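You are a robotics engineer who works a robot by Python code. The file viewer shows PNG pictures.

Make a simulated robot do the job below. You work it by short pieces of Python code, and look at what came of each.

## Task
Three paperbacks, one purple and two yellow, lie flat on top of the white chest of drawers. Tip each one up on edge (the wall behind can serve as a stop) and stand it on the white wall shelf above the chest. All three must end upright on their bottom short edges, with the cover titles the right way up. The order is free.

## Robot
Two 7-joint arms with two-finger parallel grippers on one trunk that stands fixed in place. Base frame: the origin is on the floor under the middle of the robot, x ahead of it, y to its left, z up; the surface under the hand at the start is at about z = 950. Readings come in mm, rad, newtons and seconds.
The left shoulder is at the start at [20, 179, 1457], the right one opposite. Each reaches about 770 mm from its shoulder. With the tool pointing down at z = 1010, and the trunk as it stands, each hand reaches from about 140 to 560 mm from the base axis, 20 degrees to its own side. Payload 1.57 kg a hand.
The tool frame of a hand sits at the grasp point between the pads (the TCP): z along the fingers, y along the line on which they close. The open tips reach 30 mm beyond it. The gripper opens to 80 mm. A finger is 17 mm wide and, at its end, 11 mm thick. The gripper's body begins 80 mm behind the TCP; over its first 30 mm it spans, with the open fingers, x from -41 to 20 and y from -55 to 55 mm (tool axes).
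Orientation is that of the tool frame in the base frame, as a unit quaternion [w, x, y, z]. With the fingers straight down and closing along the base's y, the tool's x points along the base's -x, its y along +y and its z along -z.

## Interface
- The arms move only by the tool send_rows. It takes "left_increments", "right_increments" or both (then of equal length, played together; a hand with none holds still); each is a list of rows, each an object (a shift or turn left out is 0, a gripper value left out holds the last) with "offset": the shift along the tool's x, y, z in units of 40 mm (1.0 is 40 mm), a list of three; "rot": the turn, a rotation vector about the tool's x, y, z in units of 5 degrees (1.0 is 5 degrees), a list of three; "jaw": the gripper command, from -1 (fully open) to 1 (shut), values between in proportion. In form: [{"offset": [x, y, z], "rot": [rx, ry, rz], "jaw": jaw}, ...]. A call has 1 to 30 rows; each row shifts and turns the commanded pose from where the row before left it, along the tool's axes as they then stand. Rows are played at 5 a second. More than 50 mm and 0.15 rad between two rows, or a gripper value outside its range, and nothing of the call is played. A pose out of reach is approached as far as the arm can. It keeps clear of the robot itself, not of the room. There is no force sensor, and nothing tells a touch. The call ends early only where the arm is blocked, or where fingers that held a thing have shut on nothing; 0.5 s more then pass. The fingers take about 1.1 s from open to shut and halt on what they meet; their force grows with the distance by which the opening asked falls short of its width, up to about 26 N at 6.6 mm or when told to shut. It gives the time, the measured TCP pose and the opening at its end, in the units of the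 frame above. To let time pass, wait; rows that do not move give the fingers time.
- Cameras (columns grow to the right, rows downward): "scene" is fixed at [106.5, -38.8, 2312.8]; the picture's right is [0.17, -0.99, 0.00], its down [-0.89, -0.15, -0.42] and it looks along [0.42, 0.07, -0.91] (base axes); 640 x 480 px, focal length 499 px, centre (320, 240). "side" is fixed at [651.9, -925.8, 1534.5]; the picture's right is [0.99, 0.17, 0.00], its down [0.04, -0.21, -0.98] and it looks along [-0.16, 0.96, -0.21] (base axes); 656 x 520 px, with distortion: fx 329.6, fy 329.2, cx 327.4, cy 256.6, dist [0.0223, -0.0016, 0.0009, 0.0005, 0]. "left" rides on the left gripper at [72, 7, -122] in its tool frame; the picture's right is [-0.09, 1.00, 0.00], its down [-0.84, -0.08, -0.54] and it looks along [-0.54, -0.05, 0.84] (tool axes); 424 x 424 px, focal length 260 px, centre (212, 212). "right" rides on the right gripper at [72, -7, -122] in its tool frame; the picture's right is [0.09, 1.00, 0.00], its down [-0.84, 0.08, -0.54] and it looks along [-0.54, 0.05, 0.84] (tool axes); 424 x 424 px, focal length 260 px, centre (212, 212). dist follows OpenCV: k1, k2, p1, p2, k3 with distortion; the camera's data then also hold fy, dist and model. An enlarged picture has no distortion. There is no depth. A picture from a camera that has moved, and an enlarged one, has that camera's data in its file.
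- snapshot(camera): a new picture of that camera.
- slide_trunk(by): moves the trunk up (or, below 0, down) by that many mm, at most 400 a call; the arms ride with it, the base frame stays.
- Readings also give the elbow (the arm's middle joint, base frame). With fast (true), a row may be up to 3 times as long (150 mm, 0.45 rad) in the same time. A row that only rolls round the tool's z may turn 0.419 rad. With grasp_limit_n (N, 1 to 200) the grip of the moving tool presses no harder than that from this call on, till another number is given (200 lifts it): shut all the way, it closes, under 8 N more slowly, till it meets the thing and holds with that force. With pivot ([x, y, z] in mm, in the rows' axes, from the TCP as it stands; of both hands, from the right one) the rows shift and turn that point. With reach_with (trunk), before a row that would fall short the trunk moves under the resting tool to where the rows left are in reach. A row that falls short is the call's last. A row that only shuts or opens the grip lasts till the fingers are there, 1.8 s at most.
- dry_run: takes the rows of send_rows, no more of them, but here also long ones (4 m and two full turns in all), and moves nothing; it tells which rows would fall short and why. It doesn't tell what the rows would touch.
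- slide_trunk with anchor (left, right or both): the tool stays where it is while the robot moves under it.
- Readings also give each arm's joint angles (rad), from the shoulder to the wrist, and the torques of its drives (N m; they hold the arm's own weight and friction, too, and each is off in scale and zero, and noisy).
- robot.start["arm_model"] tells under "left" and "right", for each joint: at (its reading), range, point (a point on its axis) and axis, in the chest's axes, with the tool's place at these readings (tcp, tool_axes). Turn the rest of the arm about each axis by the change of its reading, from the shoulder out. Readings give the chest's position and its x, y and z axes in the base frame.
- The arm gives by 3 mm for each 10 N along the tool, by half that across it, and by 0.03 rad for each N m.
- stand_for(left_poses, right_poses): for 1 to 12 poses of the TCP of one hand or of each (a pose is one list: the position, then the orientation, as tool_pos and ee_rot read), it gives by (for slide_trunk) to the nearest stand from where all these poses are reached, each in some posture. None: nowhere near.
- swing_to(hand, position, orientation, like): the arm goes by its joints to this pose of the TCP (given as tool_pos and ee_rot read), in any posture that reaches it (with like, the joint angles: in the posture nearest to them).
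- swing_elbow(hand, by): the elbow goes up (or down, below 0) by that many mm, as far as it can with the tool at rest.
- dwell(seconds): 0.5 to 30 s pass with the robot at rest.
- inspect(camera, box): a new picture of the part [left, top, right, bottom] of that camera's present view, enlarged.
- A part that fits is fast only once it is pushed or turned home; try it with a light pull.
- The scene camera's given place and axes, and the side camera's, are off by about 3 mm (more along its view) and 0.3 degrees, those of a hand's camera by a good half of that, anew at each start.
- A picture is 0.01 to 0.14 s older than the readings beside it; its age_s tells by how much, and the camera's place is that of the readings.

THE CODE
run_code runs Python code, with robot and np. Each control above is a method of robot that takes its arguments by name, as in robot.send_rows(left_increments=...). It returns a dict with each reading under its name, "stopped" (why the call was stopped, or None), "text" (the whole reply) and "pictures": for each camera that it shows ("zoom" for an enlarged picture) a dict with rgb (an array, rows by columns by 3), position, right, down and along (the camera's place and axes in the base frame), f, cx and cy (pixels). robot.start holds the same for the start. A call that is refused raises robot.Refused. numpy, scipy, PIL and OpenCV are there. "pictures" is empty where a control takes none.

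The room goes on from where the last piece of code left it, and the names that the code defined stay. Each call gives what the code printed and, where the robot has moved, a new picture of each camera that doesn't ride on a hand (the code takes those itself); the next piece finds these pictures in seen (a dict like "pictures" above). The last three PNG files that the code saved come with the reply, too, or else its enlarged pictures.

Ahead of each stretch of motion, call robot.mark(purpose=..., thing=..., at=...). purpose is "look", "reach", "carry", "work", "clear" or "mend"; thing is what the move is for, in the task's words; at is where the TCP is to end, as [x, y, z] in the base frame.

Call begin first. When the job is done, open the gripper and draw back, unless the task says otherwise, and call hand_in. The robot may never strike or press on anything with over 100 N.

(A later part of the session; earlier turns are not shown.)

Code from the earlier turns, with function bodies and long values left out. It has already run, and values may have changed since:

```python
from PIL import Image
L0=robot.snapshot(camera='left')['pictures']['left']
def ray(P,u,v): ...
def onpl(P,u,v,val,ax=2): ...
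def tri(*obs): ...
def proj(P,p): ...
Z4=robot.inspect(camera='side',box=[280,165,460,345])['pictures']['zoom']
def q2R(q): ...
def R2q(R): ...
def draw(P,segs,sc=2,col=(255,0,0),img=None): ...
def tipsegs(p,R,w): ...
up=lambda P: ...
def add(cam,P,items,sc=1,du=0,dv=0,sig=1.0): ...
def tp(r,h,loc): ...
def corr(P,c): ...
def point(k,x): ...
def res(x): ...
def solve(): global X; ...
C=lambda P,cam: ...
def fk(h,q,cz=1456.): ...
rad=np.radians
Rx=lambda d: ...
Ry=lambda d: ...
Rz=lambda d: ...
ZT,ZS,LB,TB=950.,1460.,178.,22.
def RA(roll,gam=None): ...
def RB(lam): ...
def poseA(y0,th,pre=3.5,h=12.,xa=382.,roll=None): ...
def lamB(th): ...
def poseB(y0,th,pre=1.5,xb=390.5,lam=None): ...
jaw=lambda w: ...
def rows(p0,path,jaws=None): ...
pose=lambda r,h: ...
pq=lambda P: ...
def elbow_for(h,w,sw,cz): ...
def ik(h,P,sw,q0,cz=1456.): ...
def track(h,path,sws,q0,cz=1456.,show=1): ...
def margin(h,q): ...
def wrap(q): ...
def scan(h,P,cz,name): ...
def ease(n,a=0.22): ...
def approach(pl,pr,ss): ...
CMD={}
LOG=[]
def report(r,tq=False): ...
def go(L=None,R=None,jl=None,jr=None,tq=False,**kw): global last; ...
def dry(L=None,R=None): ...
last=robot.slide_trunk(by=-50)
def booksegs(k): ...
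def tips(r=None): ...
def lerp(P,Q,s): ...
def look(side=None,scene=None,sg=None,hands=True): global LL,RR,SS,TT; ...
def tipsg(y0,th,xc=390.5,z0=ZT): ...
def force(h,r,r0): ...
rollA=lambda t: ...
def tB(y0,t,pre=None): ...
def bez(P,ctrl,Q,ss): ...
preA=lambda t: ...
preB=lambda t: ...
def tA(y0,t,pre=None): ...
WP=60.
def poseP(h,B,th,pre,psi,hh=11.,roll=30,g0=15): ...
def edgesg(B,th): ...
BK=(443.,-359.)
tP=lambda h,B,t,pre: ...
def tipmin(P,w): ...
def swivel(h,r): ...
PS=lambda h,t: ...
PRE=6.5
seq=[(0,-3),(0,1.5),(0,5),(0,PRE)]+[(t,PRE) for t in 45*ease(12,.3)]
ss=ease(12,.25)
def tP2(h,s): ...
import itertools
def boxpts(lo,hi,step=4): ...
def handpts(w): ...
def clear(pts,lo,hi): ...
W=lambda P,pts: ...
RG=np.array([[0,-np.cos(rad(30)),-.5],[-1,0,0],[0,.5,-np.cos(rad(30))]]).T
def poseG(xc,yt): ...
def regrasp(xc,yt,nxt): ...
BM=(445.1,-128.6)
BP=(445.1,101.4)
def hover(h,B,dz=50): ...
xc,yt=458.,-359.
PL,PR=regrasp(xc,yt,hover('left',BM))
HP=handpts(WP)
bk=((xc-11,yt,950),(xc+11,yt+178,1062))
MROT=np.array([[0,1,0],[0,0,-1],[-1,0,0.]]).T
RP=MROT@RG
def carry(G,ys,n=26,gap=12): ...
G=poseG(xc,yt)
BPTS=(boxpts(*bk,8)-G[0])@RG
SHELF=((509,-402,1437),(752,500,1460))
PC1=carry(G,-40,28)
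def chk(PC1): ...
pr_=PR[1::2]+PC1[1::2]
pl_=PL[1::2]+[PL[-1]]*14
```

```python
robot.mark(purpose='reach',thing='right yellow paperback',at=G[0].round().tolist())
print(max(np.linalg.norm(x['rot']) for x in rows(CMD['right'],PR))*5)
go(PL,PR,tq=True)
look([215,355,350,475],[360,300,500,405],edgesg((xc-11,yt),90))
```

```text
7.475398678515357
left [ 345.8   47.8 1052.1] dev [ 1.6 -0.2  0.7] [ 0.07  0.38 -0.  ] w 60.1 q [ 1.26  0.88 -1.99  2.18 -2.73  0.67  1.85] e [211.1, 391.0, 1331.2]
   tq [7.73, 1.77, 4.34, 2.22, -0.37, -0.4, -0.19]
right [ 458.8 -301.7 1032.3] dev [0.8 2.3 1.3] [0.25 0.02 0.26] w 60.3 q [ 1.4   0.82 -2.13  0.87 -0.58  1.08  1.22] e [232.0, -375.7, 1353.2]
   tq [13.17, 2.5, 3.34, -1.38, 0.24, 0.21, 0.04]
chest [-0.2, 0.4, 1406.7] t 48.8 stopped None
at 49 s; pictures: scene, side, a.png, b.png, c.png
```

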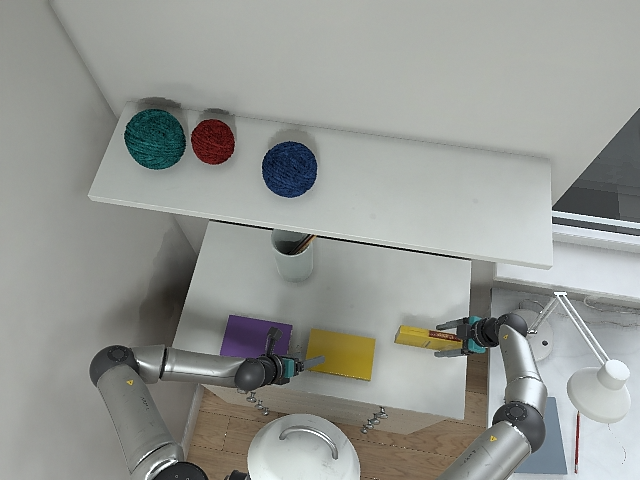

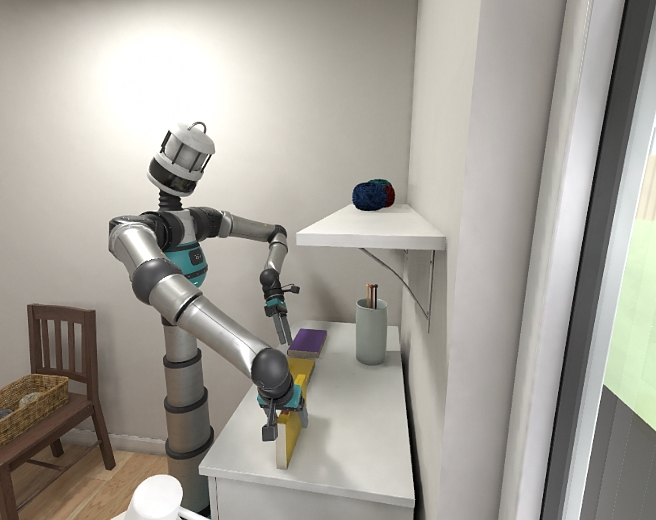

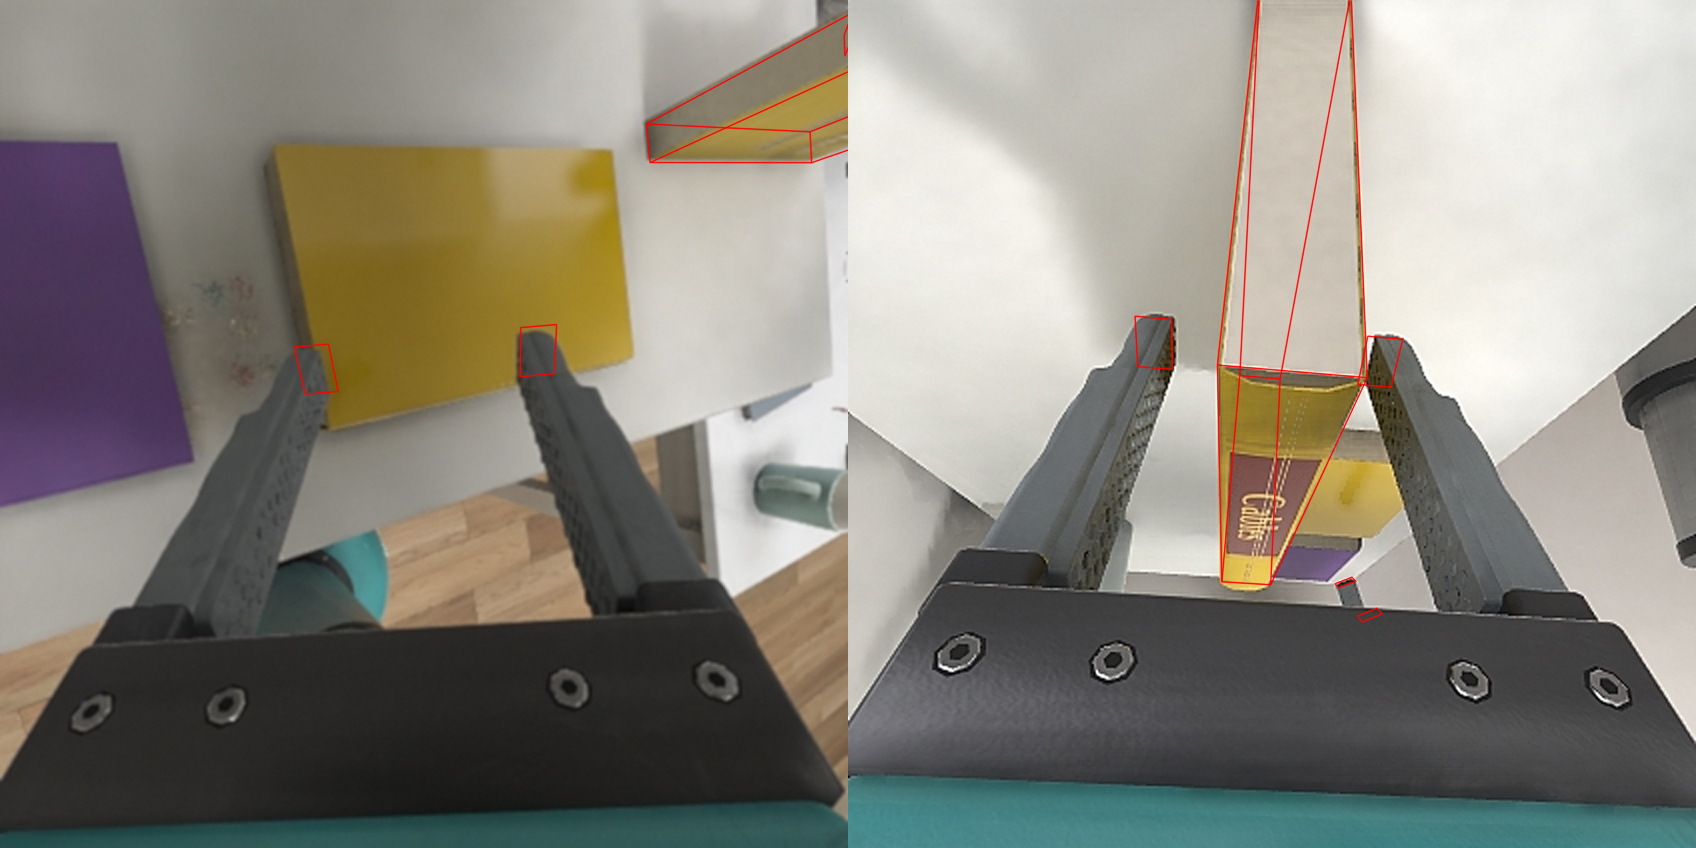

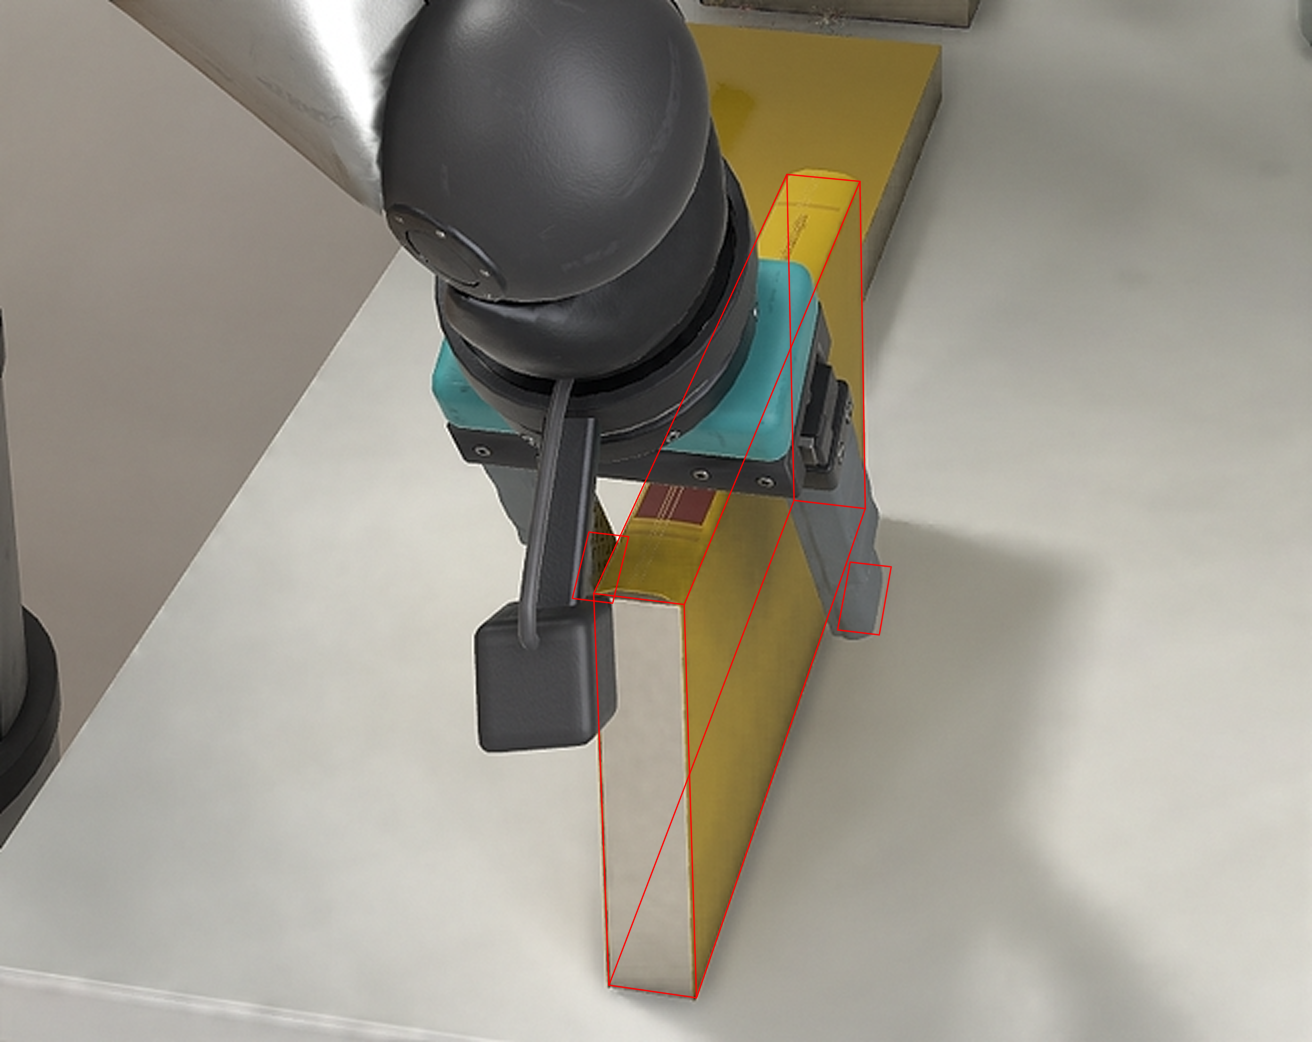

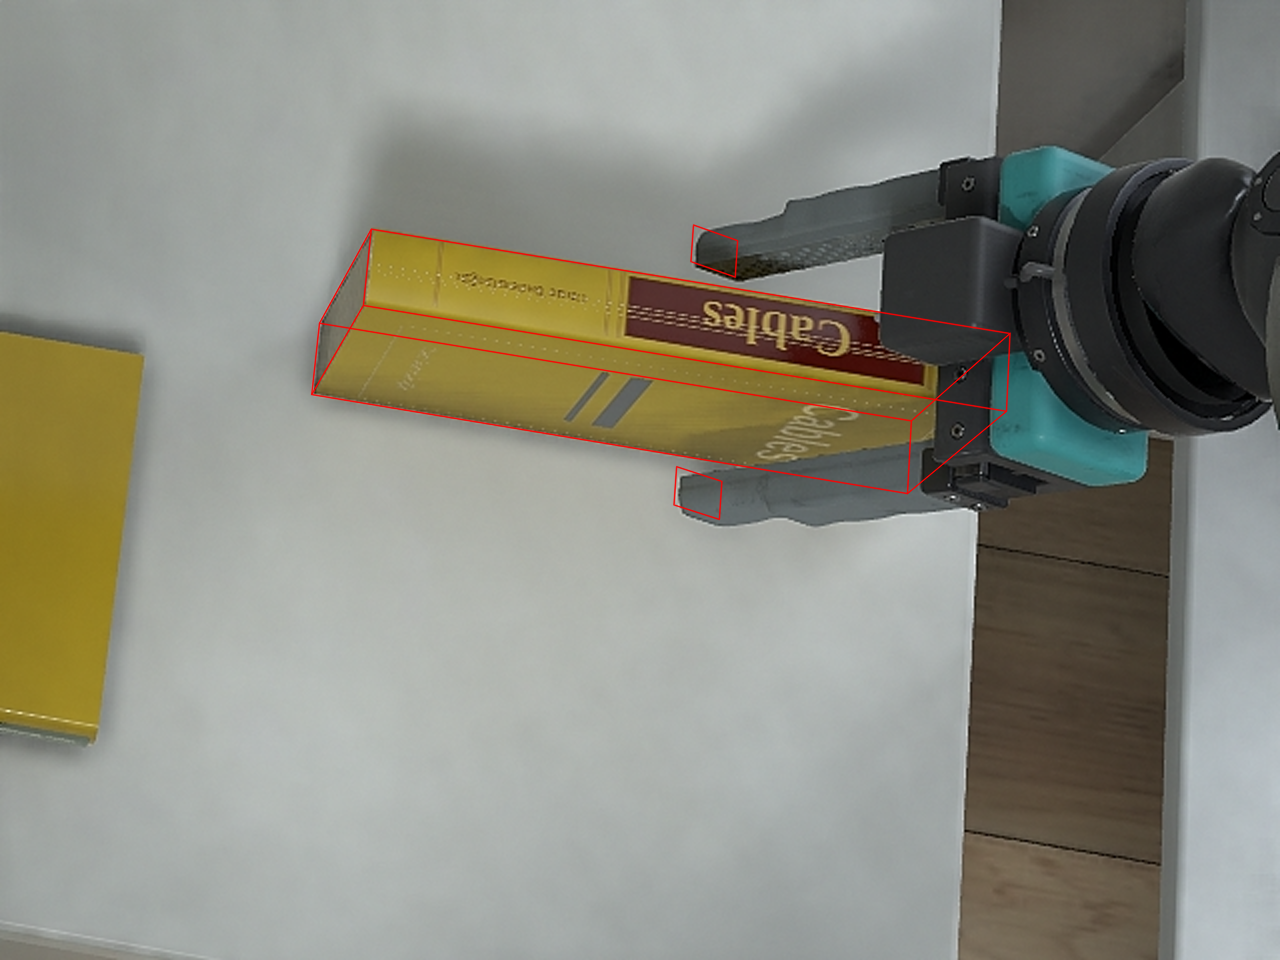

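```python
def heldsg(r=None):
    p,R=pose(r or last,'right');o=[]
    for a,b in edgesg((447,-359),90):o.append(tuple(p+R@RG.T@(q-poseG(458,-359)[0]) for q in(a,b)))
    return o
def footsg(ys,z=ZS):
    c=[np.array([x,ys+y,z]) for x,y in((570,-11),(679,-11),(679,11),(570,11))];return [(c[i],c[(i+1)%4]) for i in range(4)]
go(None,[G],jr=1.0)
RG0=robot.snapshot(camera='right')['pictures']['right']['rgb']
if 16<last['right_width']<24 and dry(None,PC1):
    robot.mark(purpose='carry',thing='right yellow paperback',at=[598,-40,1582])
    go(None,PC1,tq=True)
look([305,140,425,235],None,heldsg()+footsg(-40))
Image.fromarray(np.hstack([RG0,RR['rgb']])).resize((1696,848),Image.BICUBIC).save('a.png')
```

```text
left [ 345.9   47.5 1052.5] dev [ 1.7 -0.5  1.1] [ 0.07  0.38 -0.  ] w 60.1 q [ 1.26  0.88 -1.99  2.18 -2.73  0.67  1.85] e [213.7, 384.0, 1331.4]
right [ 459.  -301.9 1032.6] dev [1.  2.1 1.6] [0.25 0.02 0.26] w 21.9 q [ 1.4   0.82 -2.13  0.87 -0.58  1.08  1.22] e [231.9, -374.5, 1352.5]
chest [-0.2, 0.4, 1406.7] t 49.7 stopped None
dry: every row is in reach
left [ 346.2   47.5 1052.4] dev [ 2.  -0.5  1. ] [ 0.07  0.38 -0.  ] w 60.1 q [ 1.26  0.88 -1.99  2.18 -2.73  0.67  1.85] e [212.5, 386.6, 1334.3]
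   tq [8.17, 1.42, 4.42, 2.3, -0.3, -0.27, -0.16]
right [ 598.   -38.6 1596.1] dev [0.  1.4 1.1] [0.14 0.16 0.21] w 21.8 q [ 2.32  0.22 -1.78  1.06 -1.7   1.19  0.89] e [238.1, -213.3, 1599.7]
   tq [14.33, 0.93, 4.76, -3.43, -0.95, -0.7, -0.09]
chest [0.1, 0.3, 1406.0] t 55.8 stopped None
at 56 s; pictures: scene, side, b.png, a.png
```

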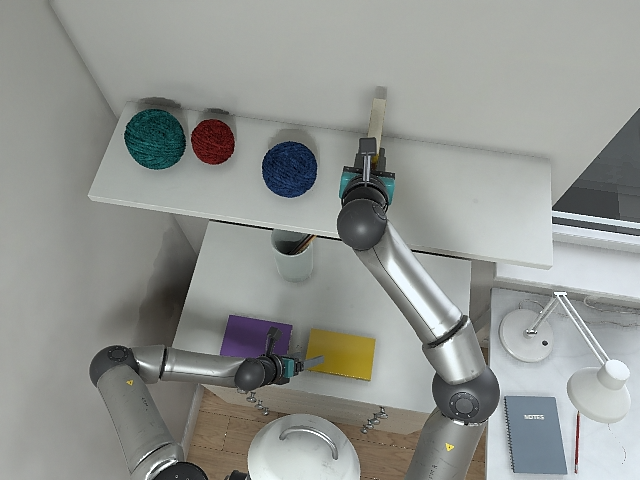

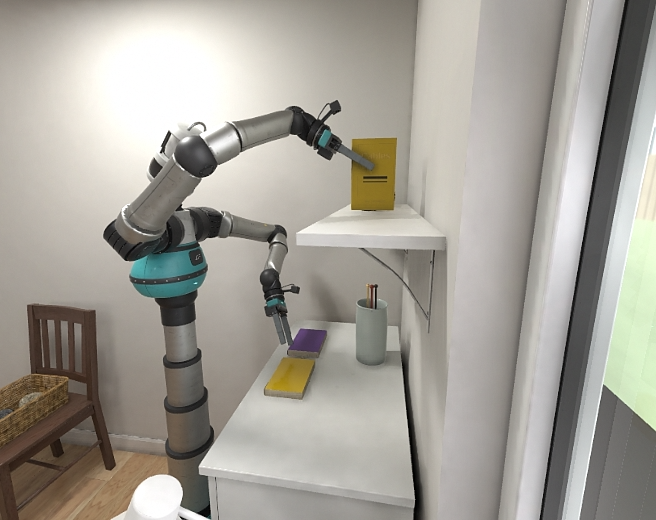

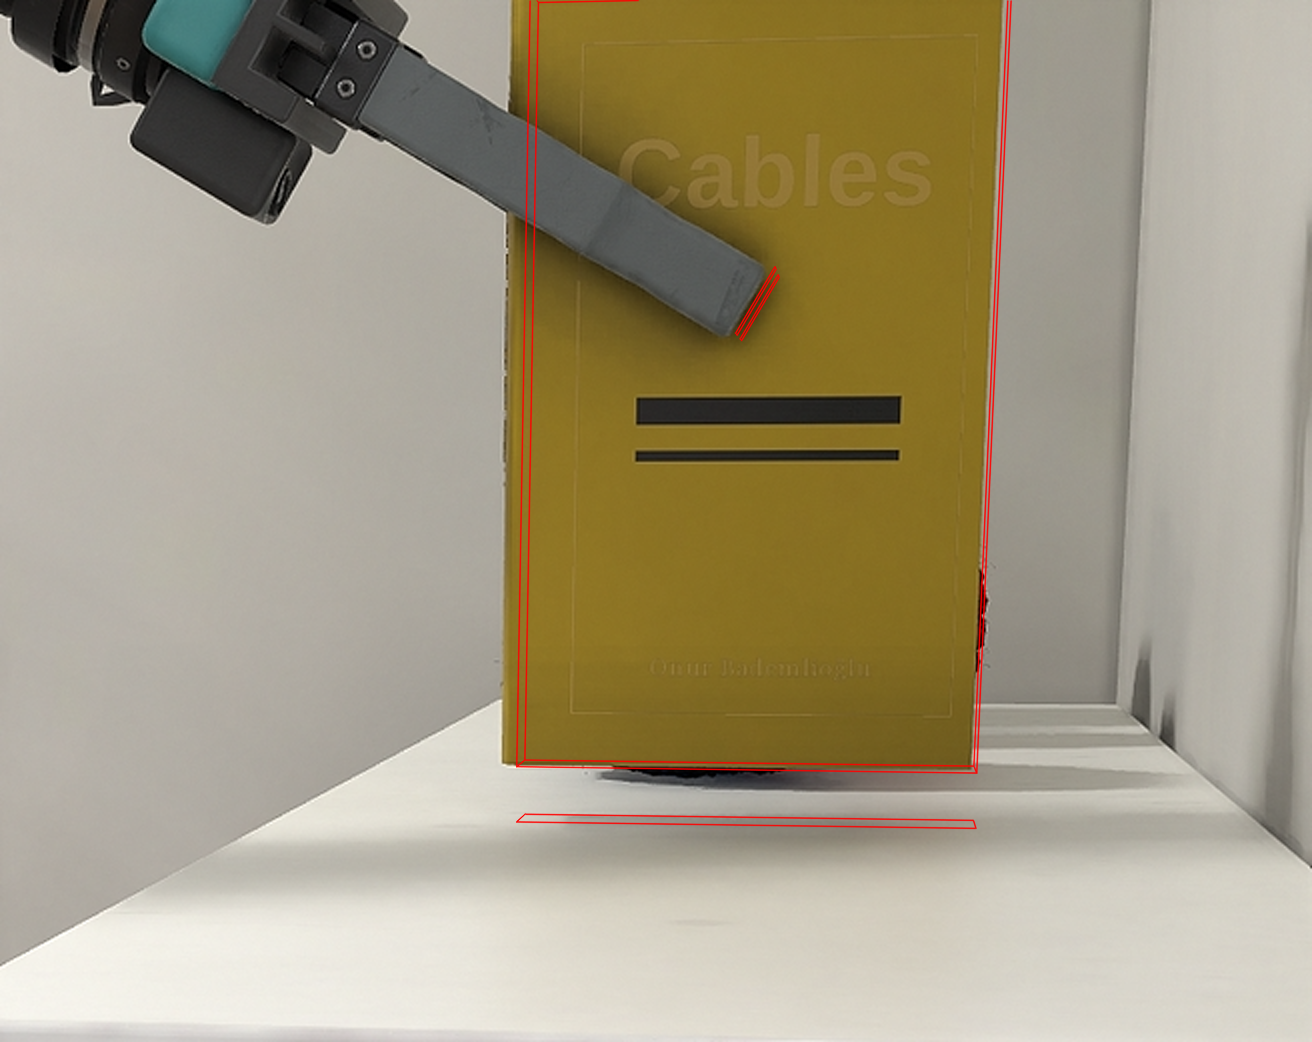

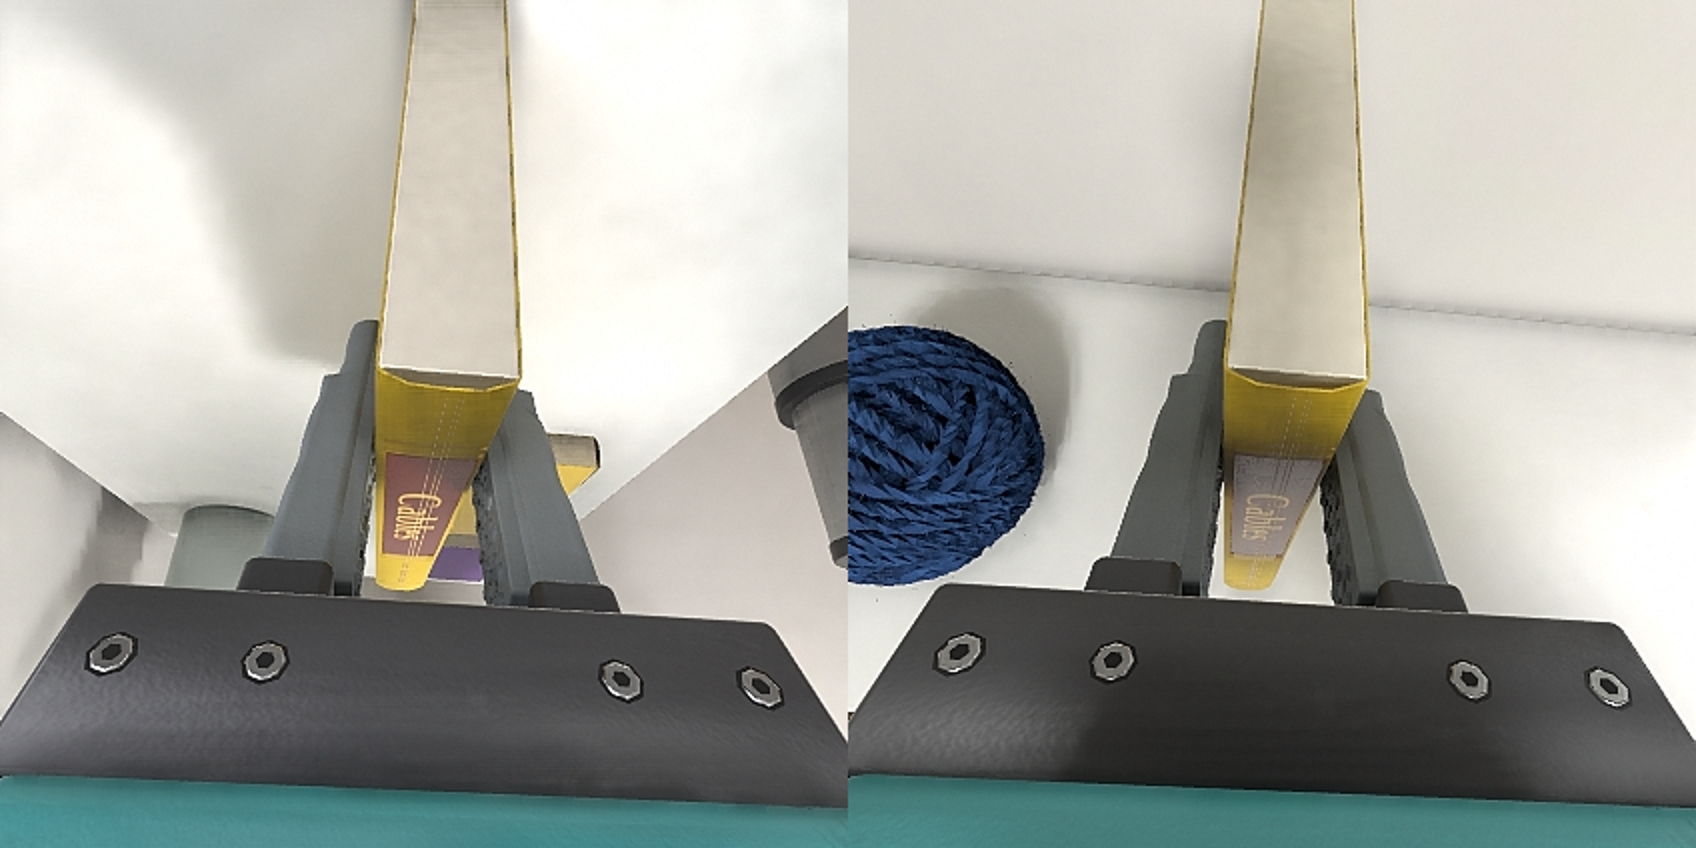

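```python
def lower(d):
    P=CMD['right'];go(None,[(P[0]-[0,0,d*s],P[1]) for s in(.25,.55,.8,.94,1)],tq=True);print('push',force('right',LOG[-1],LOG[-2]))
lower(16.5)
look([305,140,425,235],None,footsg(-40),hands=False)
```

```text
left [ 346.    47.7 1052.4] dev [ 1.8 -0.3  1. ] [ 0.07  0.38 -0.  ] w 60.1 q [ 1.26  0.88 -1.99  2.18 -2.73  0.67  1.85] e [212.5, 386.6, 1334.3]
   tq [8.16, 1.1, 4.28, 2.39, -0.29, -0.28, -0.15]
right [ 596.9  -38.7 1580.8] dev [-1.1  1.3  2.3] [ 0.34 -0.    0.33] w 21.8 q [ 2.31  0.25 -1.79  1.13 -1.73  1.17  0.94] e [240.7, -224.6, 1595.7]
   tq [11.43, 0.38, 3.67, -2.44, -0.27, 0.11, 0.0]
chest [-0.2, 0.6, 1406.0] t 57.3 stopped None
push [-0.9 -0.6 -4.8]
at 57 s; pictures: scene, side, b.png
```

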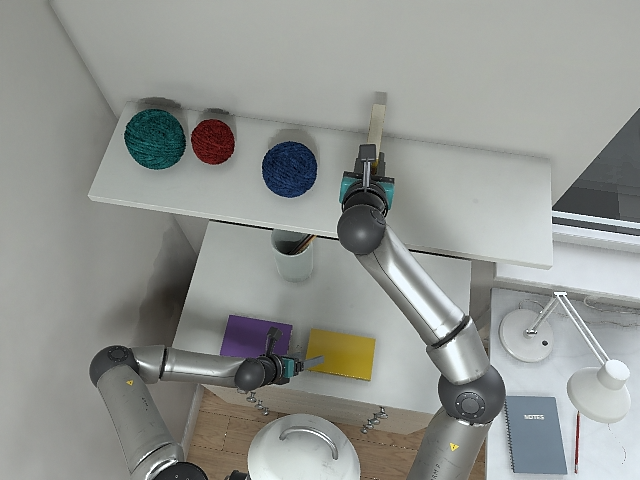

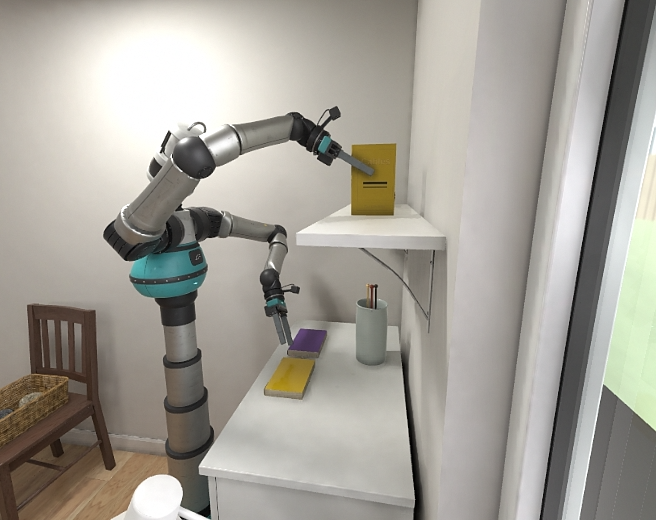

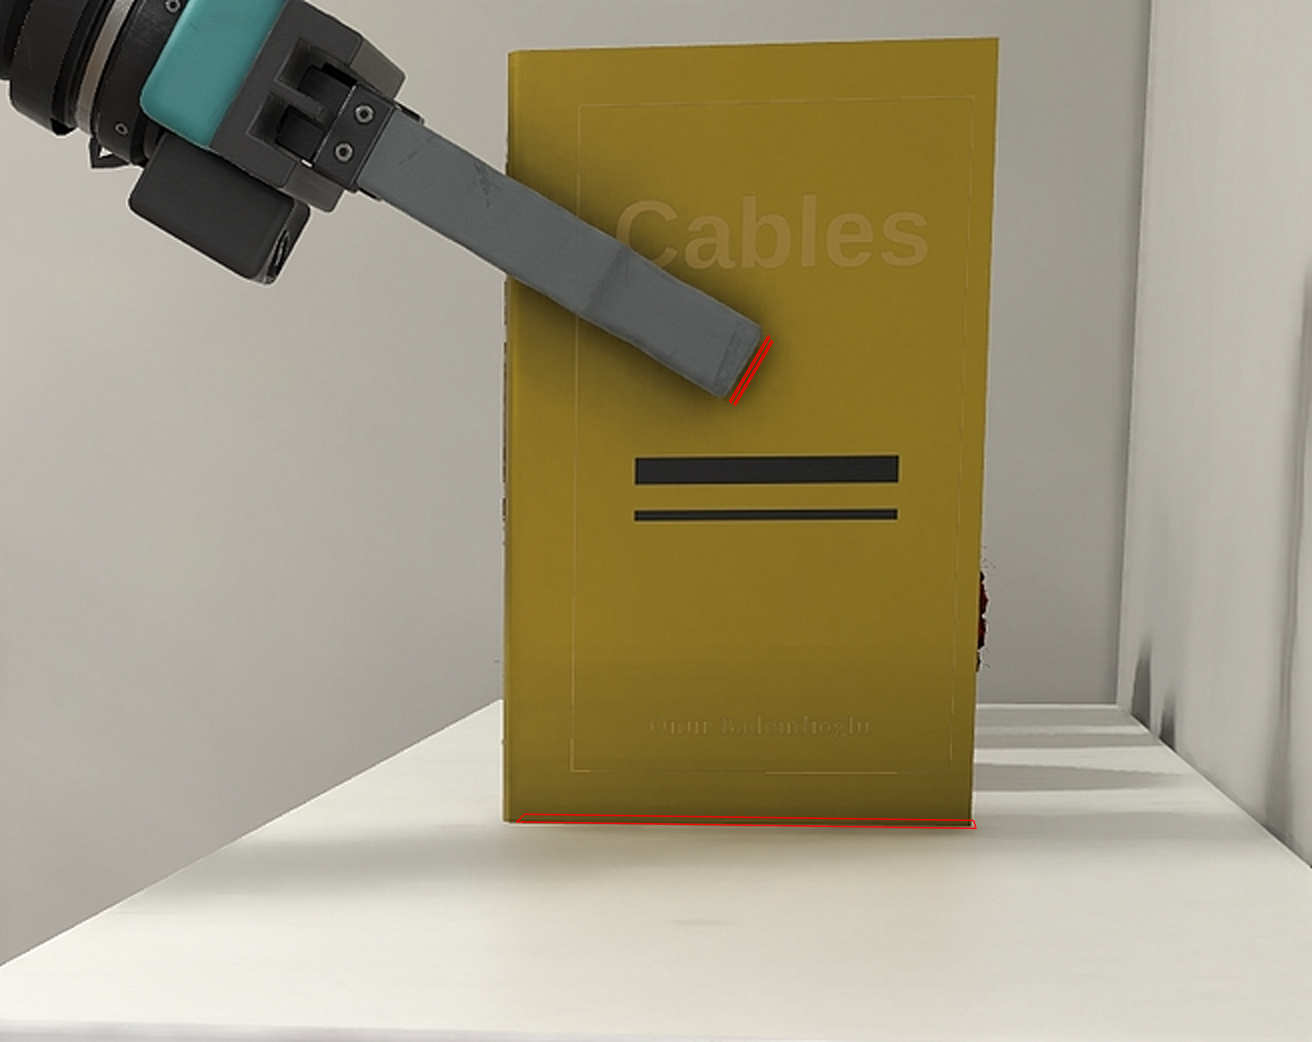

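```python
from scipy.interpolate import CubicSpline
PS=lambda h,t:float(np.interp(t,[22,54],[-10,22]) if h=='right' else np.interp(t,[56,88],[-10,22]))
def spline(K,n,a=.2):
    K=np.array(K,float);u=np.r_[0,np.cumsum(np.linalg.norm(np.diff(K,axis=0),axis=1))];return CubicSpline(u,K)(ease(n,a)*u[-1])
def back(B,n=28):
    P=CMD['right'];a=tP('right',B,0,-5);p=P[0];f=lambda s:p[1]+(a[0][1]-p[1])*s
    pts=spline([p,p+[-40,0,6],p+[-85,0,4],[445,f(.12),1520],[418,f(.45),1350],[375,f(.9)-6,1150],a[0]+[3,-7,45],a[0]],n)
    rr=np.interp(np.arange(1,n+1),np.arange(6,n-3),np.r_[0,ease(n-10,.2)])
    PR=[(q,lerp(P,a,r)[1]) for q,r in zip(pts,rr)]
    PL=[CMD['left']]*(n-8)+bez(CMD['left'],[],tP('left',B,0,-5),ease(8,.3))
    return PL,PR
PL,PR=back(BM)
sh=lambda ys:((567,ys-11,1460),(680,ys+11,1638))
print('shelf',[round(clear(W(P,HP),*SHELF)) for P in PR]);print('book',[round(clear(W(P,HP),*sh(-40))) for P in PR[:12]])
print(max(np.linalg.norm(x['offset']) for x in rows(CMD['right'],PR))*40)
ok=dry(PL[1::2]+[tP('left',BM,t,PRE) for t in range(0,91,10)],PR[1::2]+[tP('right',BM,t,PRE) for t in range(0,91,10)])
if ok and min(clear(W(P,HP),*SHELF) for P in PR)>25 and min(clear(W(P,HP),*sh(-40)) for P in PR)>15:
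    robot.mark(purpose='clear',thing='right yellow paperback',at=[513,-40,1583])
    P=CMD['right'];go(None,[(P[0]+[0,0,.5],P[1]),(P[0]+[0,0,1],P[1]),(P[0]+[0,0,1],P[1])],jr=[jaw(24),jaw(36),jaw(WP)])
    if last['right_width']>55:
        robot.mark(purpose='reach',thing='middle yellow paperback',at=PR[-1][0].round().tolist())
        go(PL,PR,tq=True)
    look([230,320,350,420],[270,295,410,400],edgesg(BM,0))
```

```text
shelf [96, 97, 99, 102, 103, 94, 76, 60, 52, 50, 57, 72, 93, 101, 94, 93, 102, 117, 136, 155, 178, 204, 232, 258, 278, 290, 294, 295]
book [19, 19, 19, 19, 21, 43, 67, 87, 101, 111, 120, 134]
33.49649364400365
dry: every row is in reach
left [ 346.    47.5 1052.5] dev [ 1.8 -0.5  1.1] [ 0.07  0.38 -0.  ] w 60.1 q [ 1.26  0.88 -1.99  2.18 -2.73  0.67  1.85] e [212.5, 386.6, 1334.3]
right [ 597.8  -39.6 1580.4] dev [-0.2  0.4  0.9] [-0.11 -0.    0.2 ] w 59.8 q [ 2.31  0.25 -1.8   1.13 -1.73  1.17  0.95] e [240.3, -226.0, 1594.5]
chest [-0.2, 0.4, 1406.0] t 58.2 stopped None
left [ 345.1   44.2 1002. ] dev [0.9 0.2 0.6] [ 0.07  0.38 -0.  ] w 60.1 q [ 0.98  0.85 -1.8   2.04 -2.78  0.65  1.72] e [191.5, 378.4, 1280.4]
   tq [7.97, 2.69, 4.24, 3.28, -0.23, -0.27, -0.12]
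right [ 344.  -122.4 1001.4] dev [-0.2  0.8 -0. ] [-0.12 -0.17  0.21] w 59.8 q [ 0.98  1.08 -1.81  2.04 -2.68  0.44  1.53] e [148.6, -424.3, 1311.4]
   tq [8.22, 4.46, 4.03, 2.71, -0.2, -0.28, 0.05]
chest [0.1, -0.1, 1405.3] t 64.1 stopped None
at 64 s; pictures: scene, side, a.png, b.png, c.png
```

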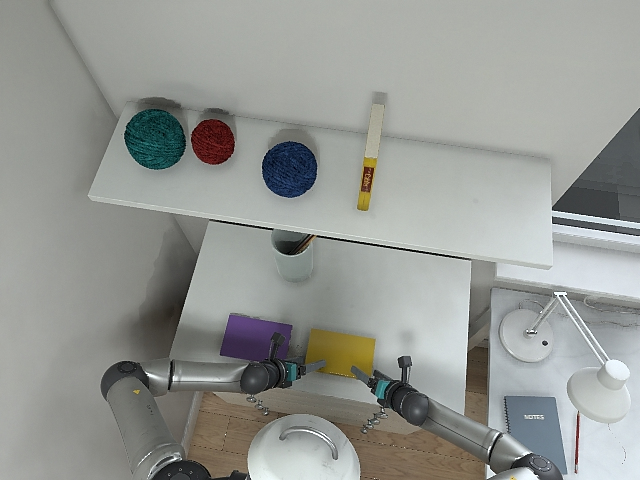

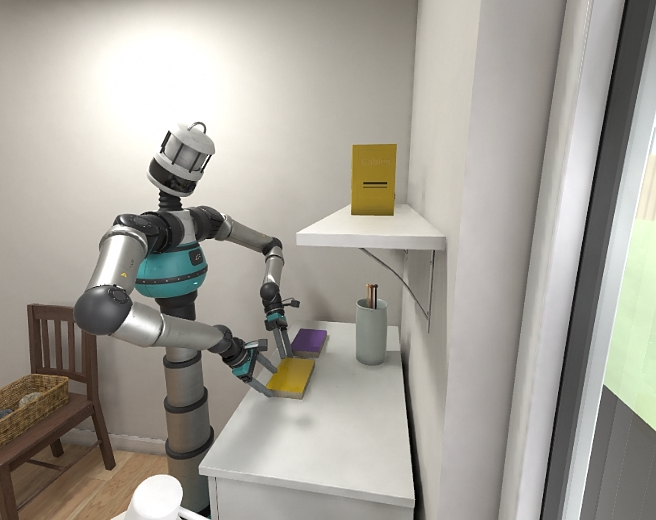

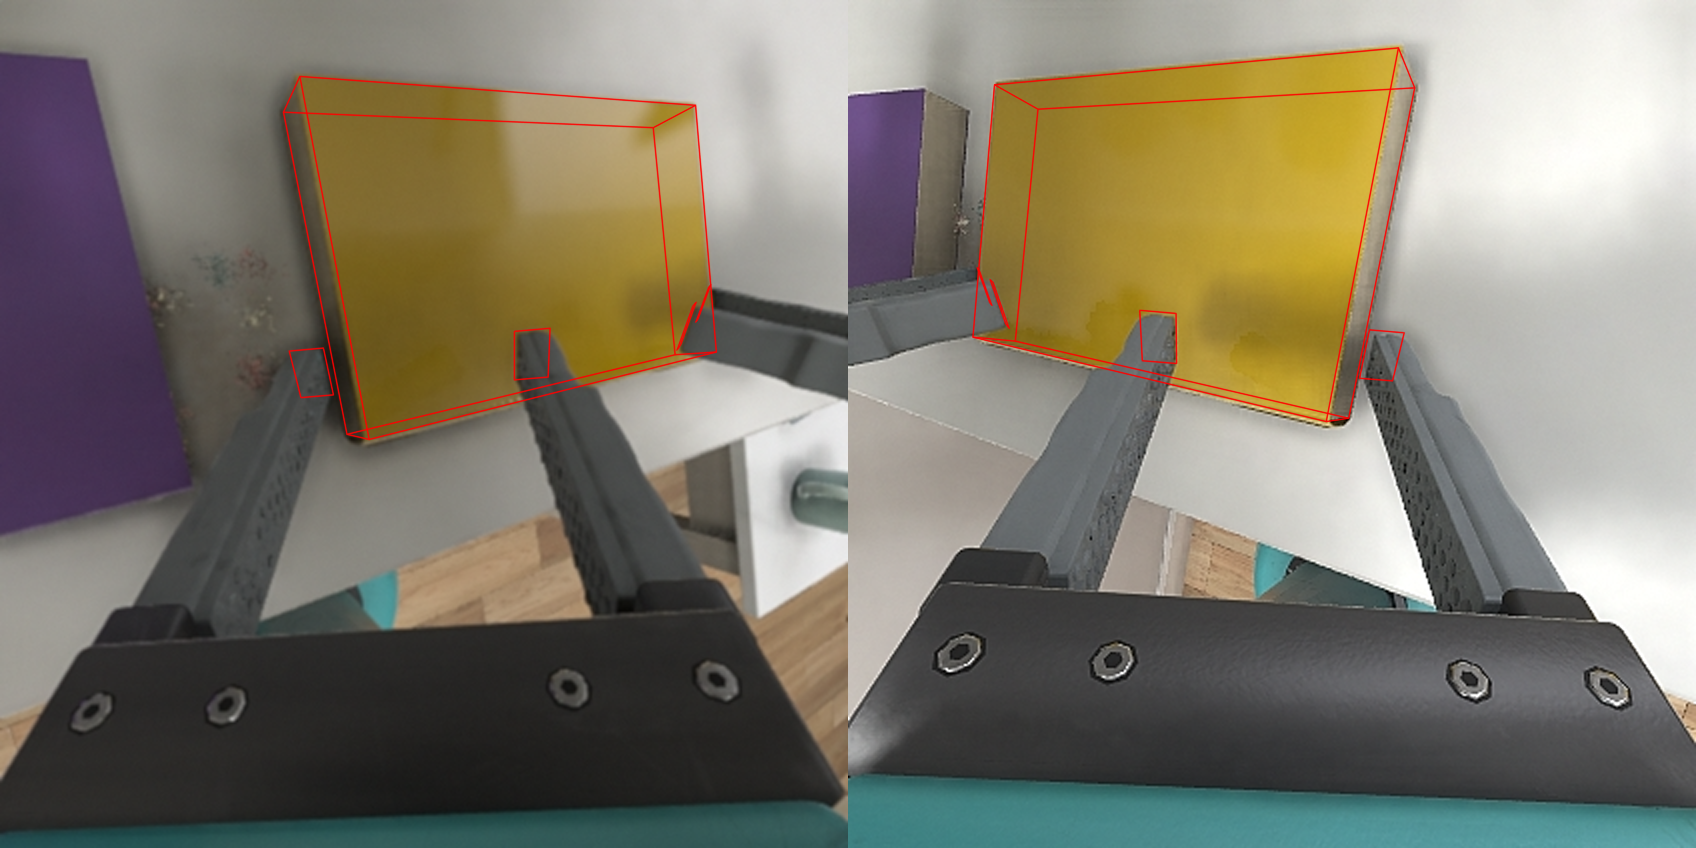

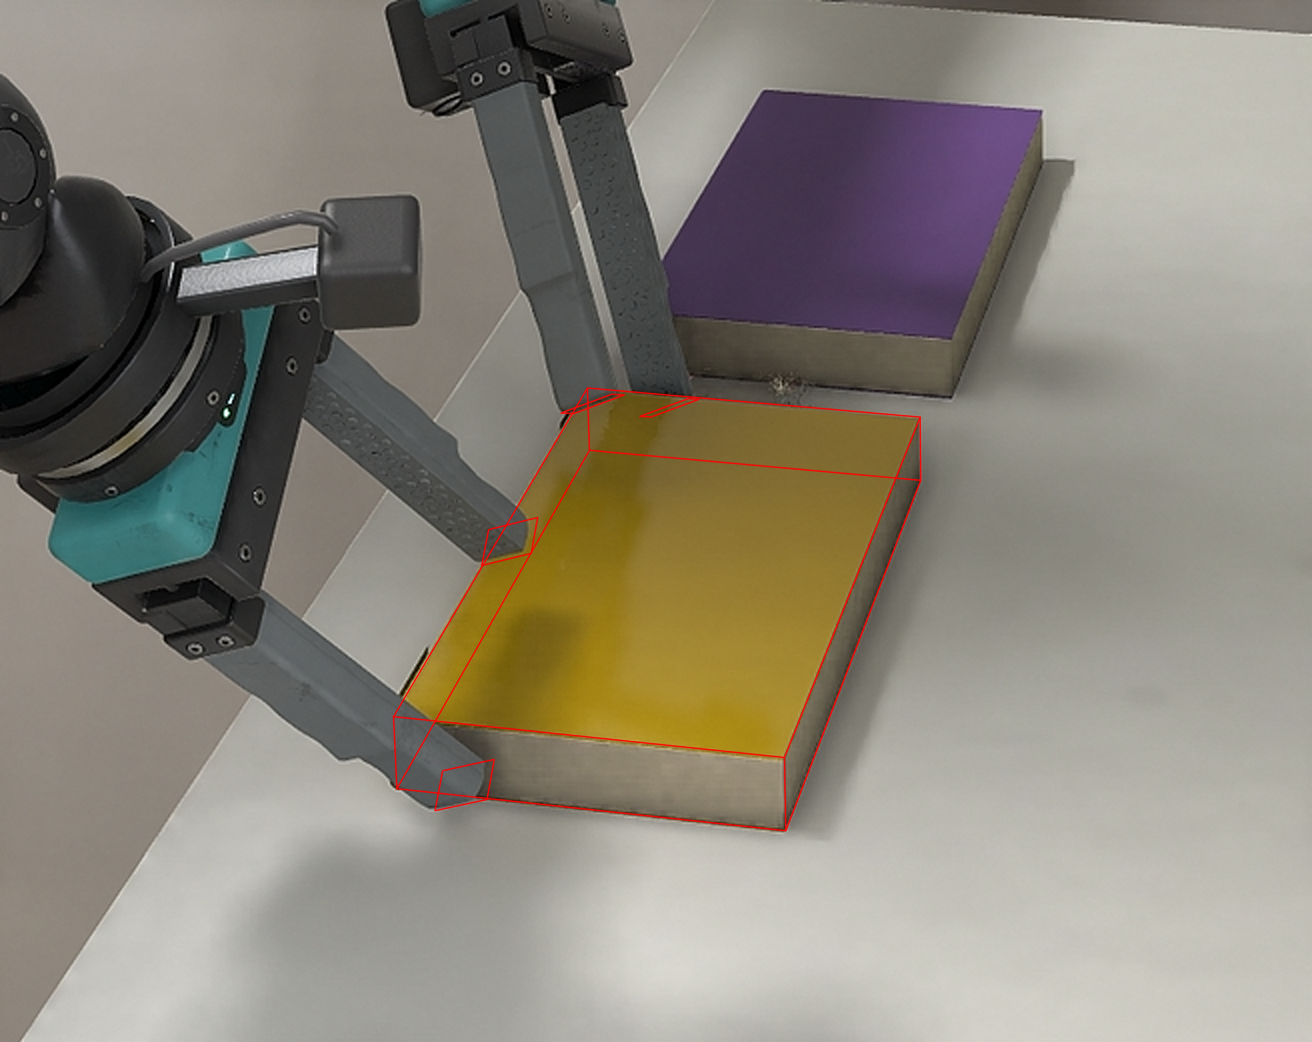

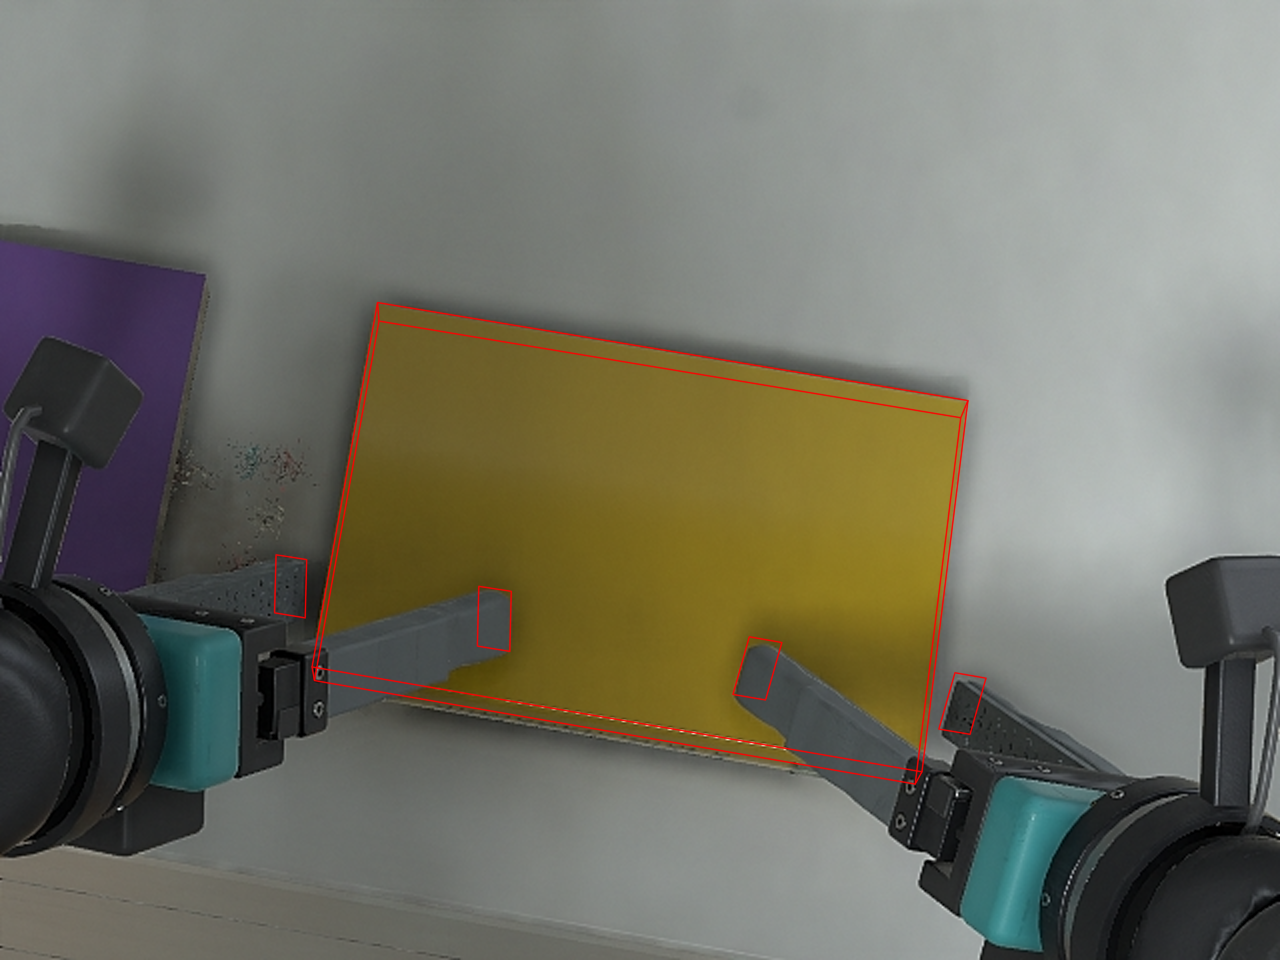

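```python
nt=tri((C(Z4,'side'),322,349),(C(L0,'left'),208,220))[0];rim=tri((C(Z4,'side'),334,403),(C(L0,'left'),236,202))[0]
print(nt,rim,'needle x range',onpl(C(Z4,'side'),317,349,nt[1],1),'cup front',onpl(C(Z4,'side'),287,460,rim[1],1))
CUP=((568,72,950),(678,186,1150));NEED=((603,45,1140),(640,100,1243))
for pe in(15,18,22):
    print(pe,[(round(clear(W(poseP(h,B,90,PRE,pe),HP)+[2.5,0,0],*CUP)),round(clear(W(poseP(h,B,90,PRE,pe),HP)+[2.5,0,0],*NEED))) for h,B in(('left',BM),('right',BP),('left',BP))])
```

```text
[ 613.    54.2 1236.3] [ 623.2  130.4 1147.1] needle x range [ 606.049   54.2   1234.901] cup front [ 570.42   130.4   1072.816]
15 [(18, 35), (36, 35), (88, 174)]
18 [(11, 26), (31, 26), (86, 172)]
22 [(4, 14), (23, 14), (84, 170)]
at 64 s; pictures: none, as the robot has not moved
```

```python
PS=lambda h,t:float(np.interp(t,[26,58],[-10,22]) if h=='right' else np.interp(t,[62,87],[-10,15]))
def tipup(B):
    seq=[(0,-3),(0,1.5),(0,5),(0,PRE)]+[(t,PRE) for t in 90*ease(22,.18)]
    def f(h,t,a):
        p,R=tP(h,B,t,a);return p+np.array([3,0,1.5])*np.clip((t-45)/45,0,1),R
    return [f('left',*a) for a in seq],[f('right',*a) for a in seq]
PL,PR=tipup(BM)
robot.mark(purpose='work',thing='middle yellow paperback',at=PR[-1][0].round().tolist())
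if dry(PL,PR):
    go(PL,PR,tq=True)
    look([250,285,400,410],[280,280,420,385],edgesg((449,BM[1]),90))
```

```text
dry: every row is in reach
left [ 470.    38.6 1085. ] dev [ 0.6  6.1 -1. ] [ 1.18 -0.09  0.26] w 61.4 q [ 1.39  0.56 -1.76  1.4  -1.32  0.89  0.83] e [276.2, 309.8, 1352.9]
   tq [12.27, -4.14, 7.79, 2.45, 1.45, -1.67, -0.08]
right [ 475.  -115.2 1084.1] dev [ 0.8 -3.5 -0.2] [-1.13 -0.07  0.19] w 61.2 q [ 1.36  0.66 -1.7   1.23 -1.15  1.1   0.57] e [263.1, -334.6, 1352.1]
   tq [13.3, -3.76, 7.14, 2.79, 1.96, -0.93, 0.07]
chest [0.4, 0.1, 1406.8] t 69.7 stopped None
at 70 s; pictures: scene, side, a.png, b.png, c.png
```

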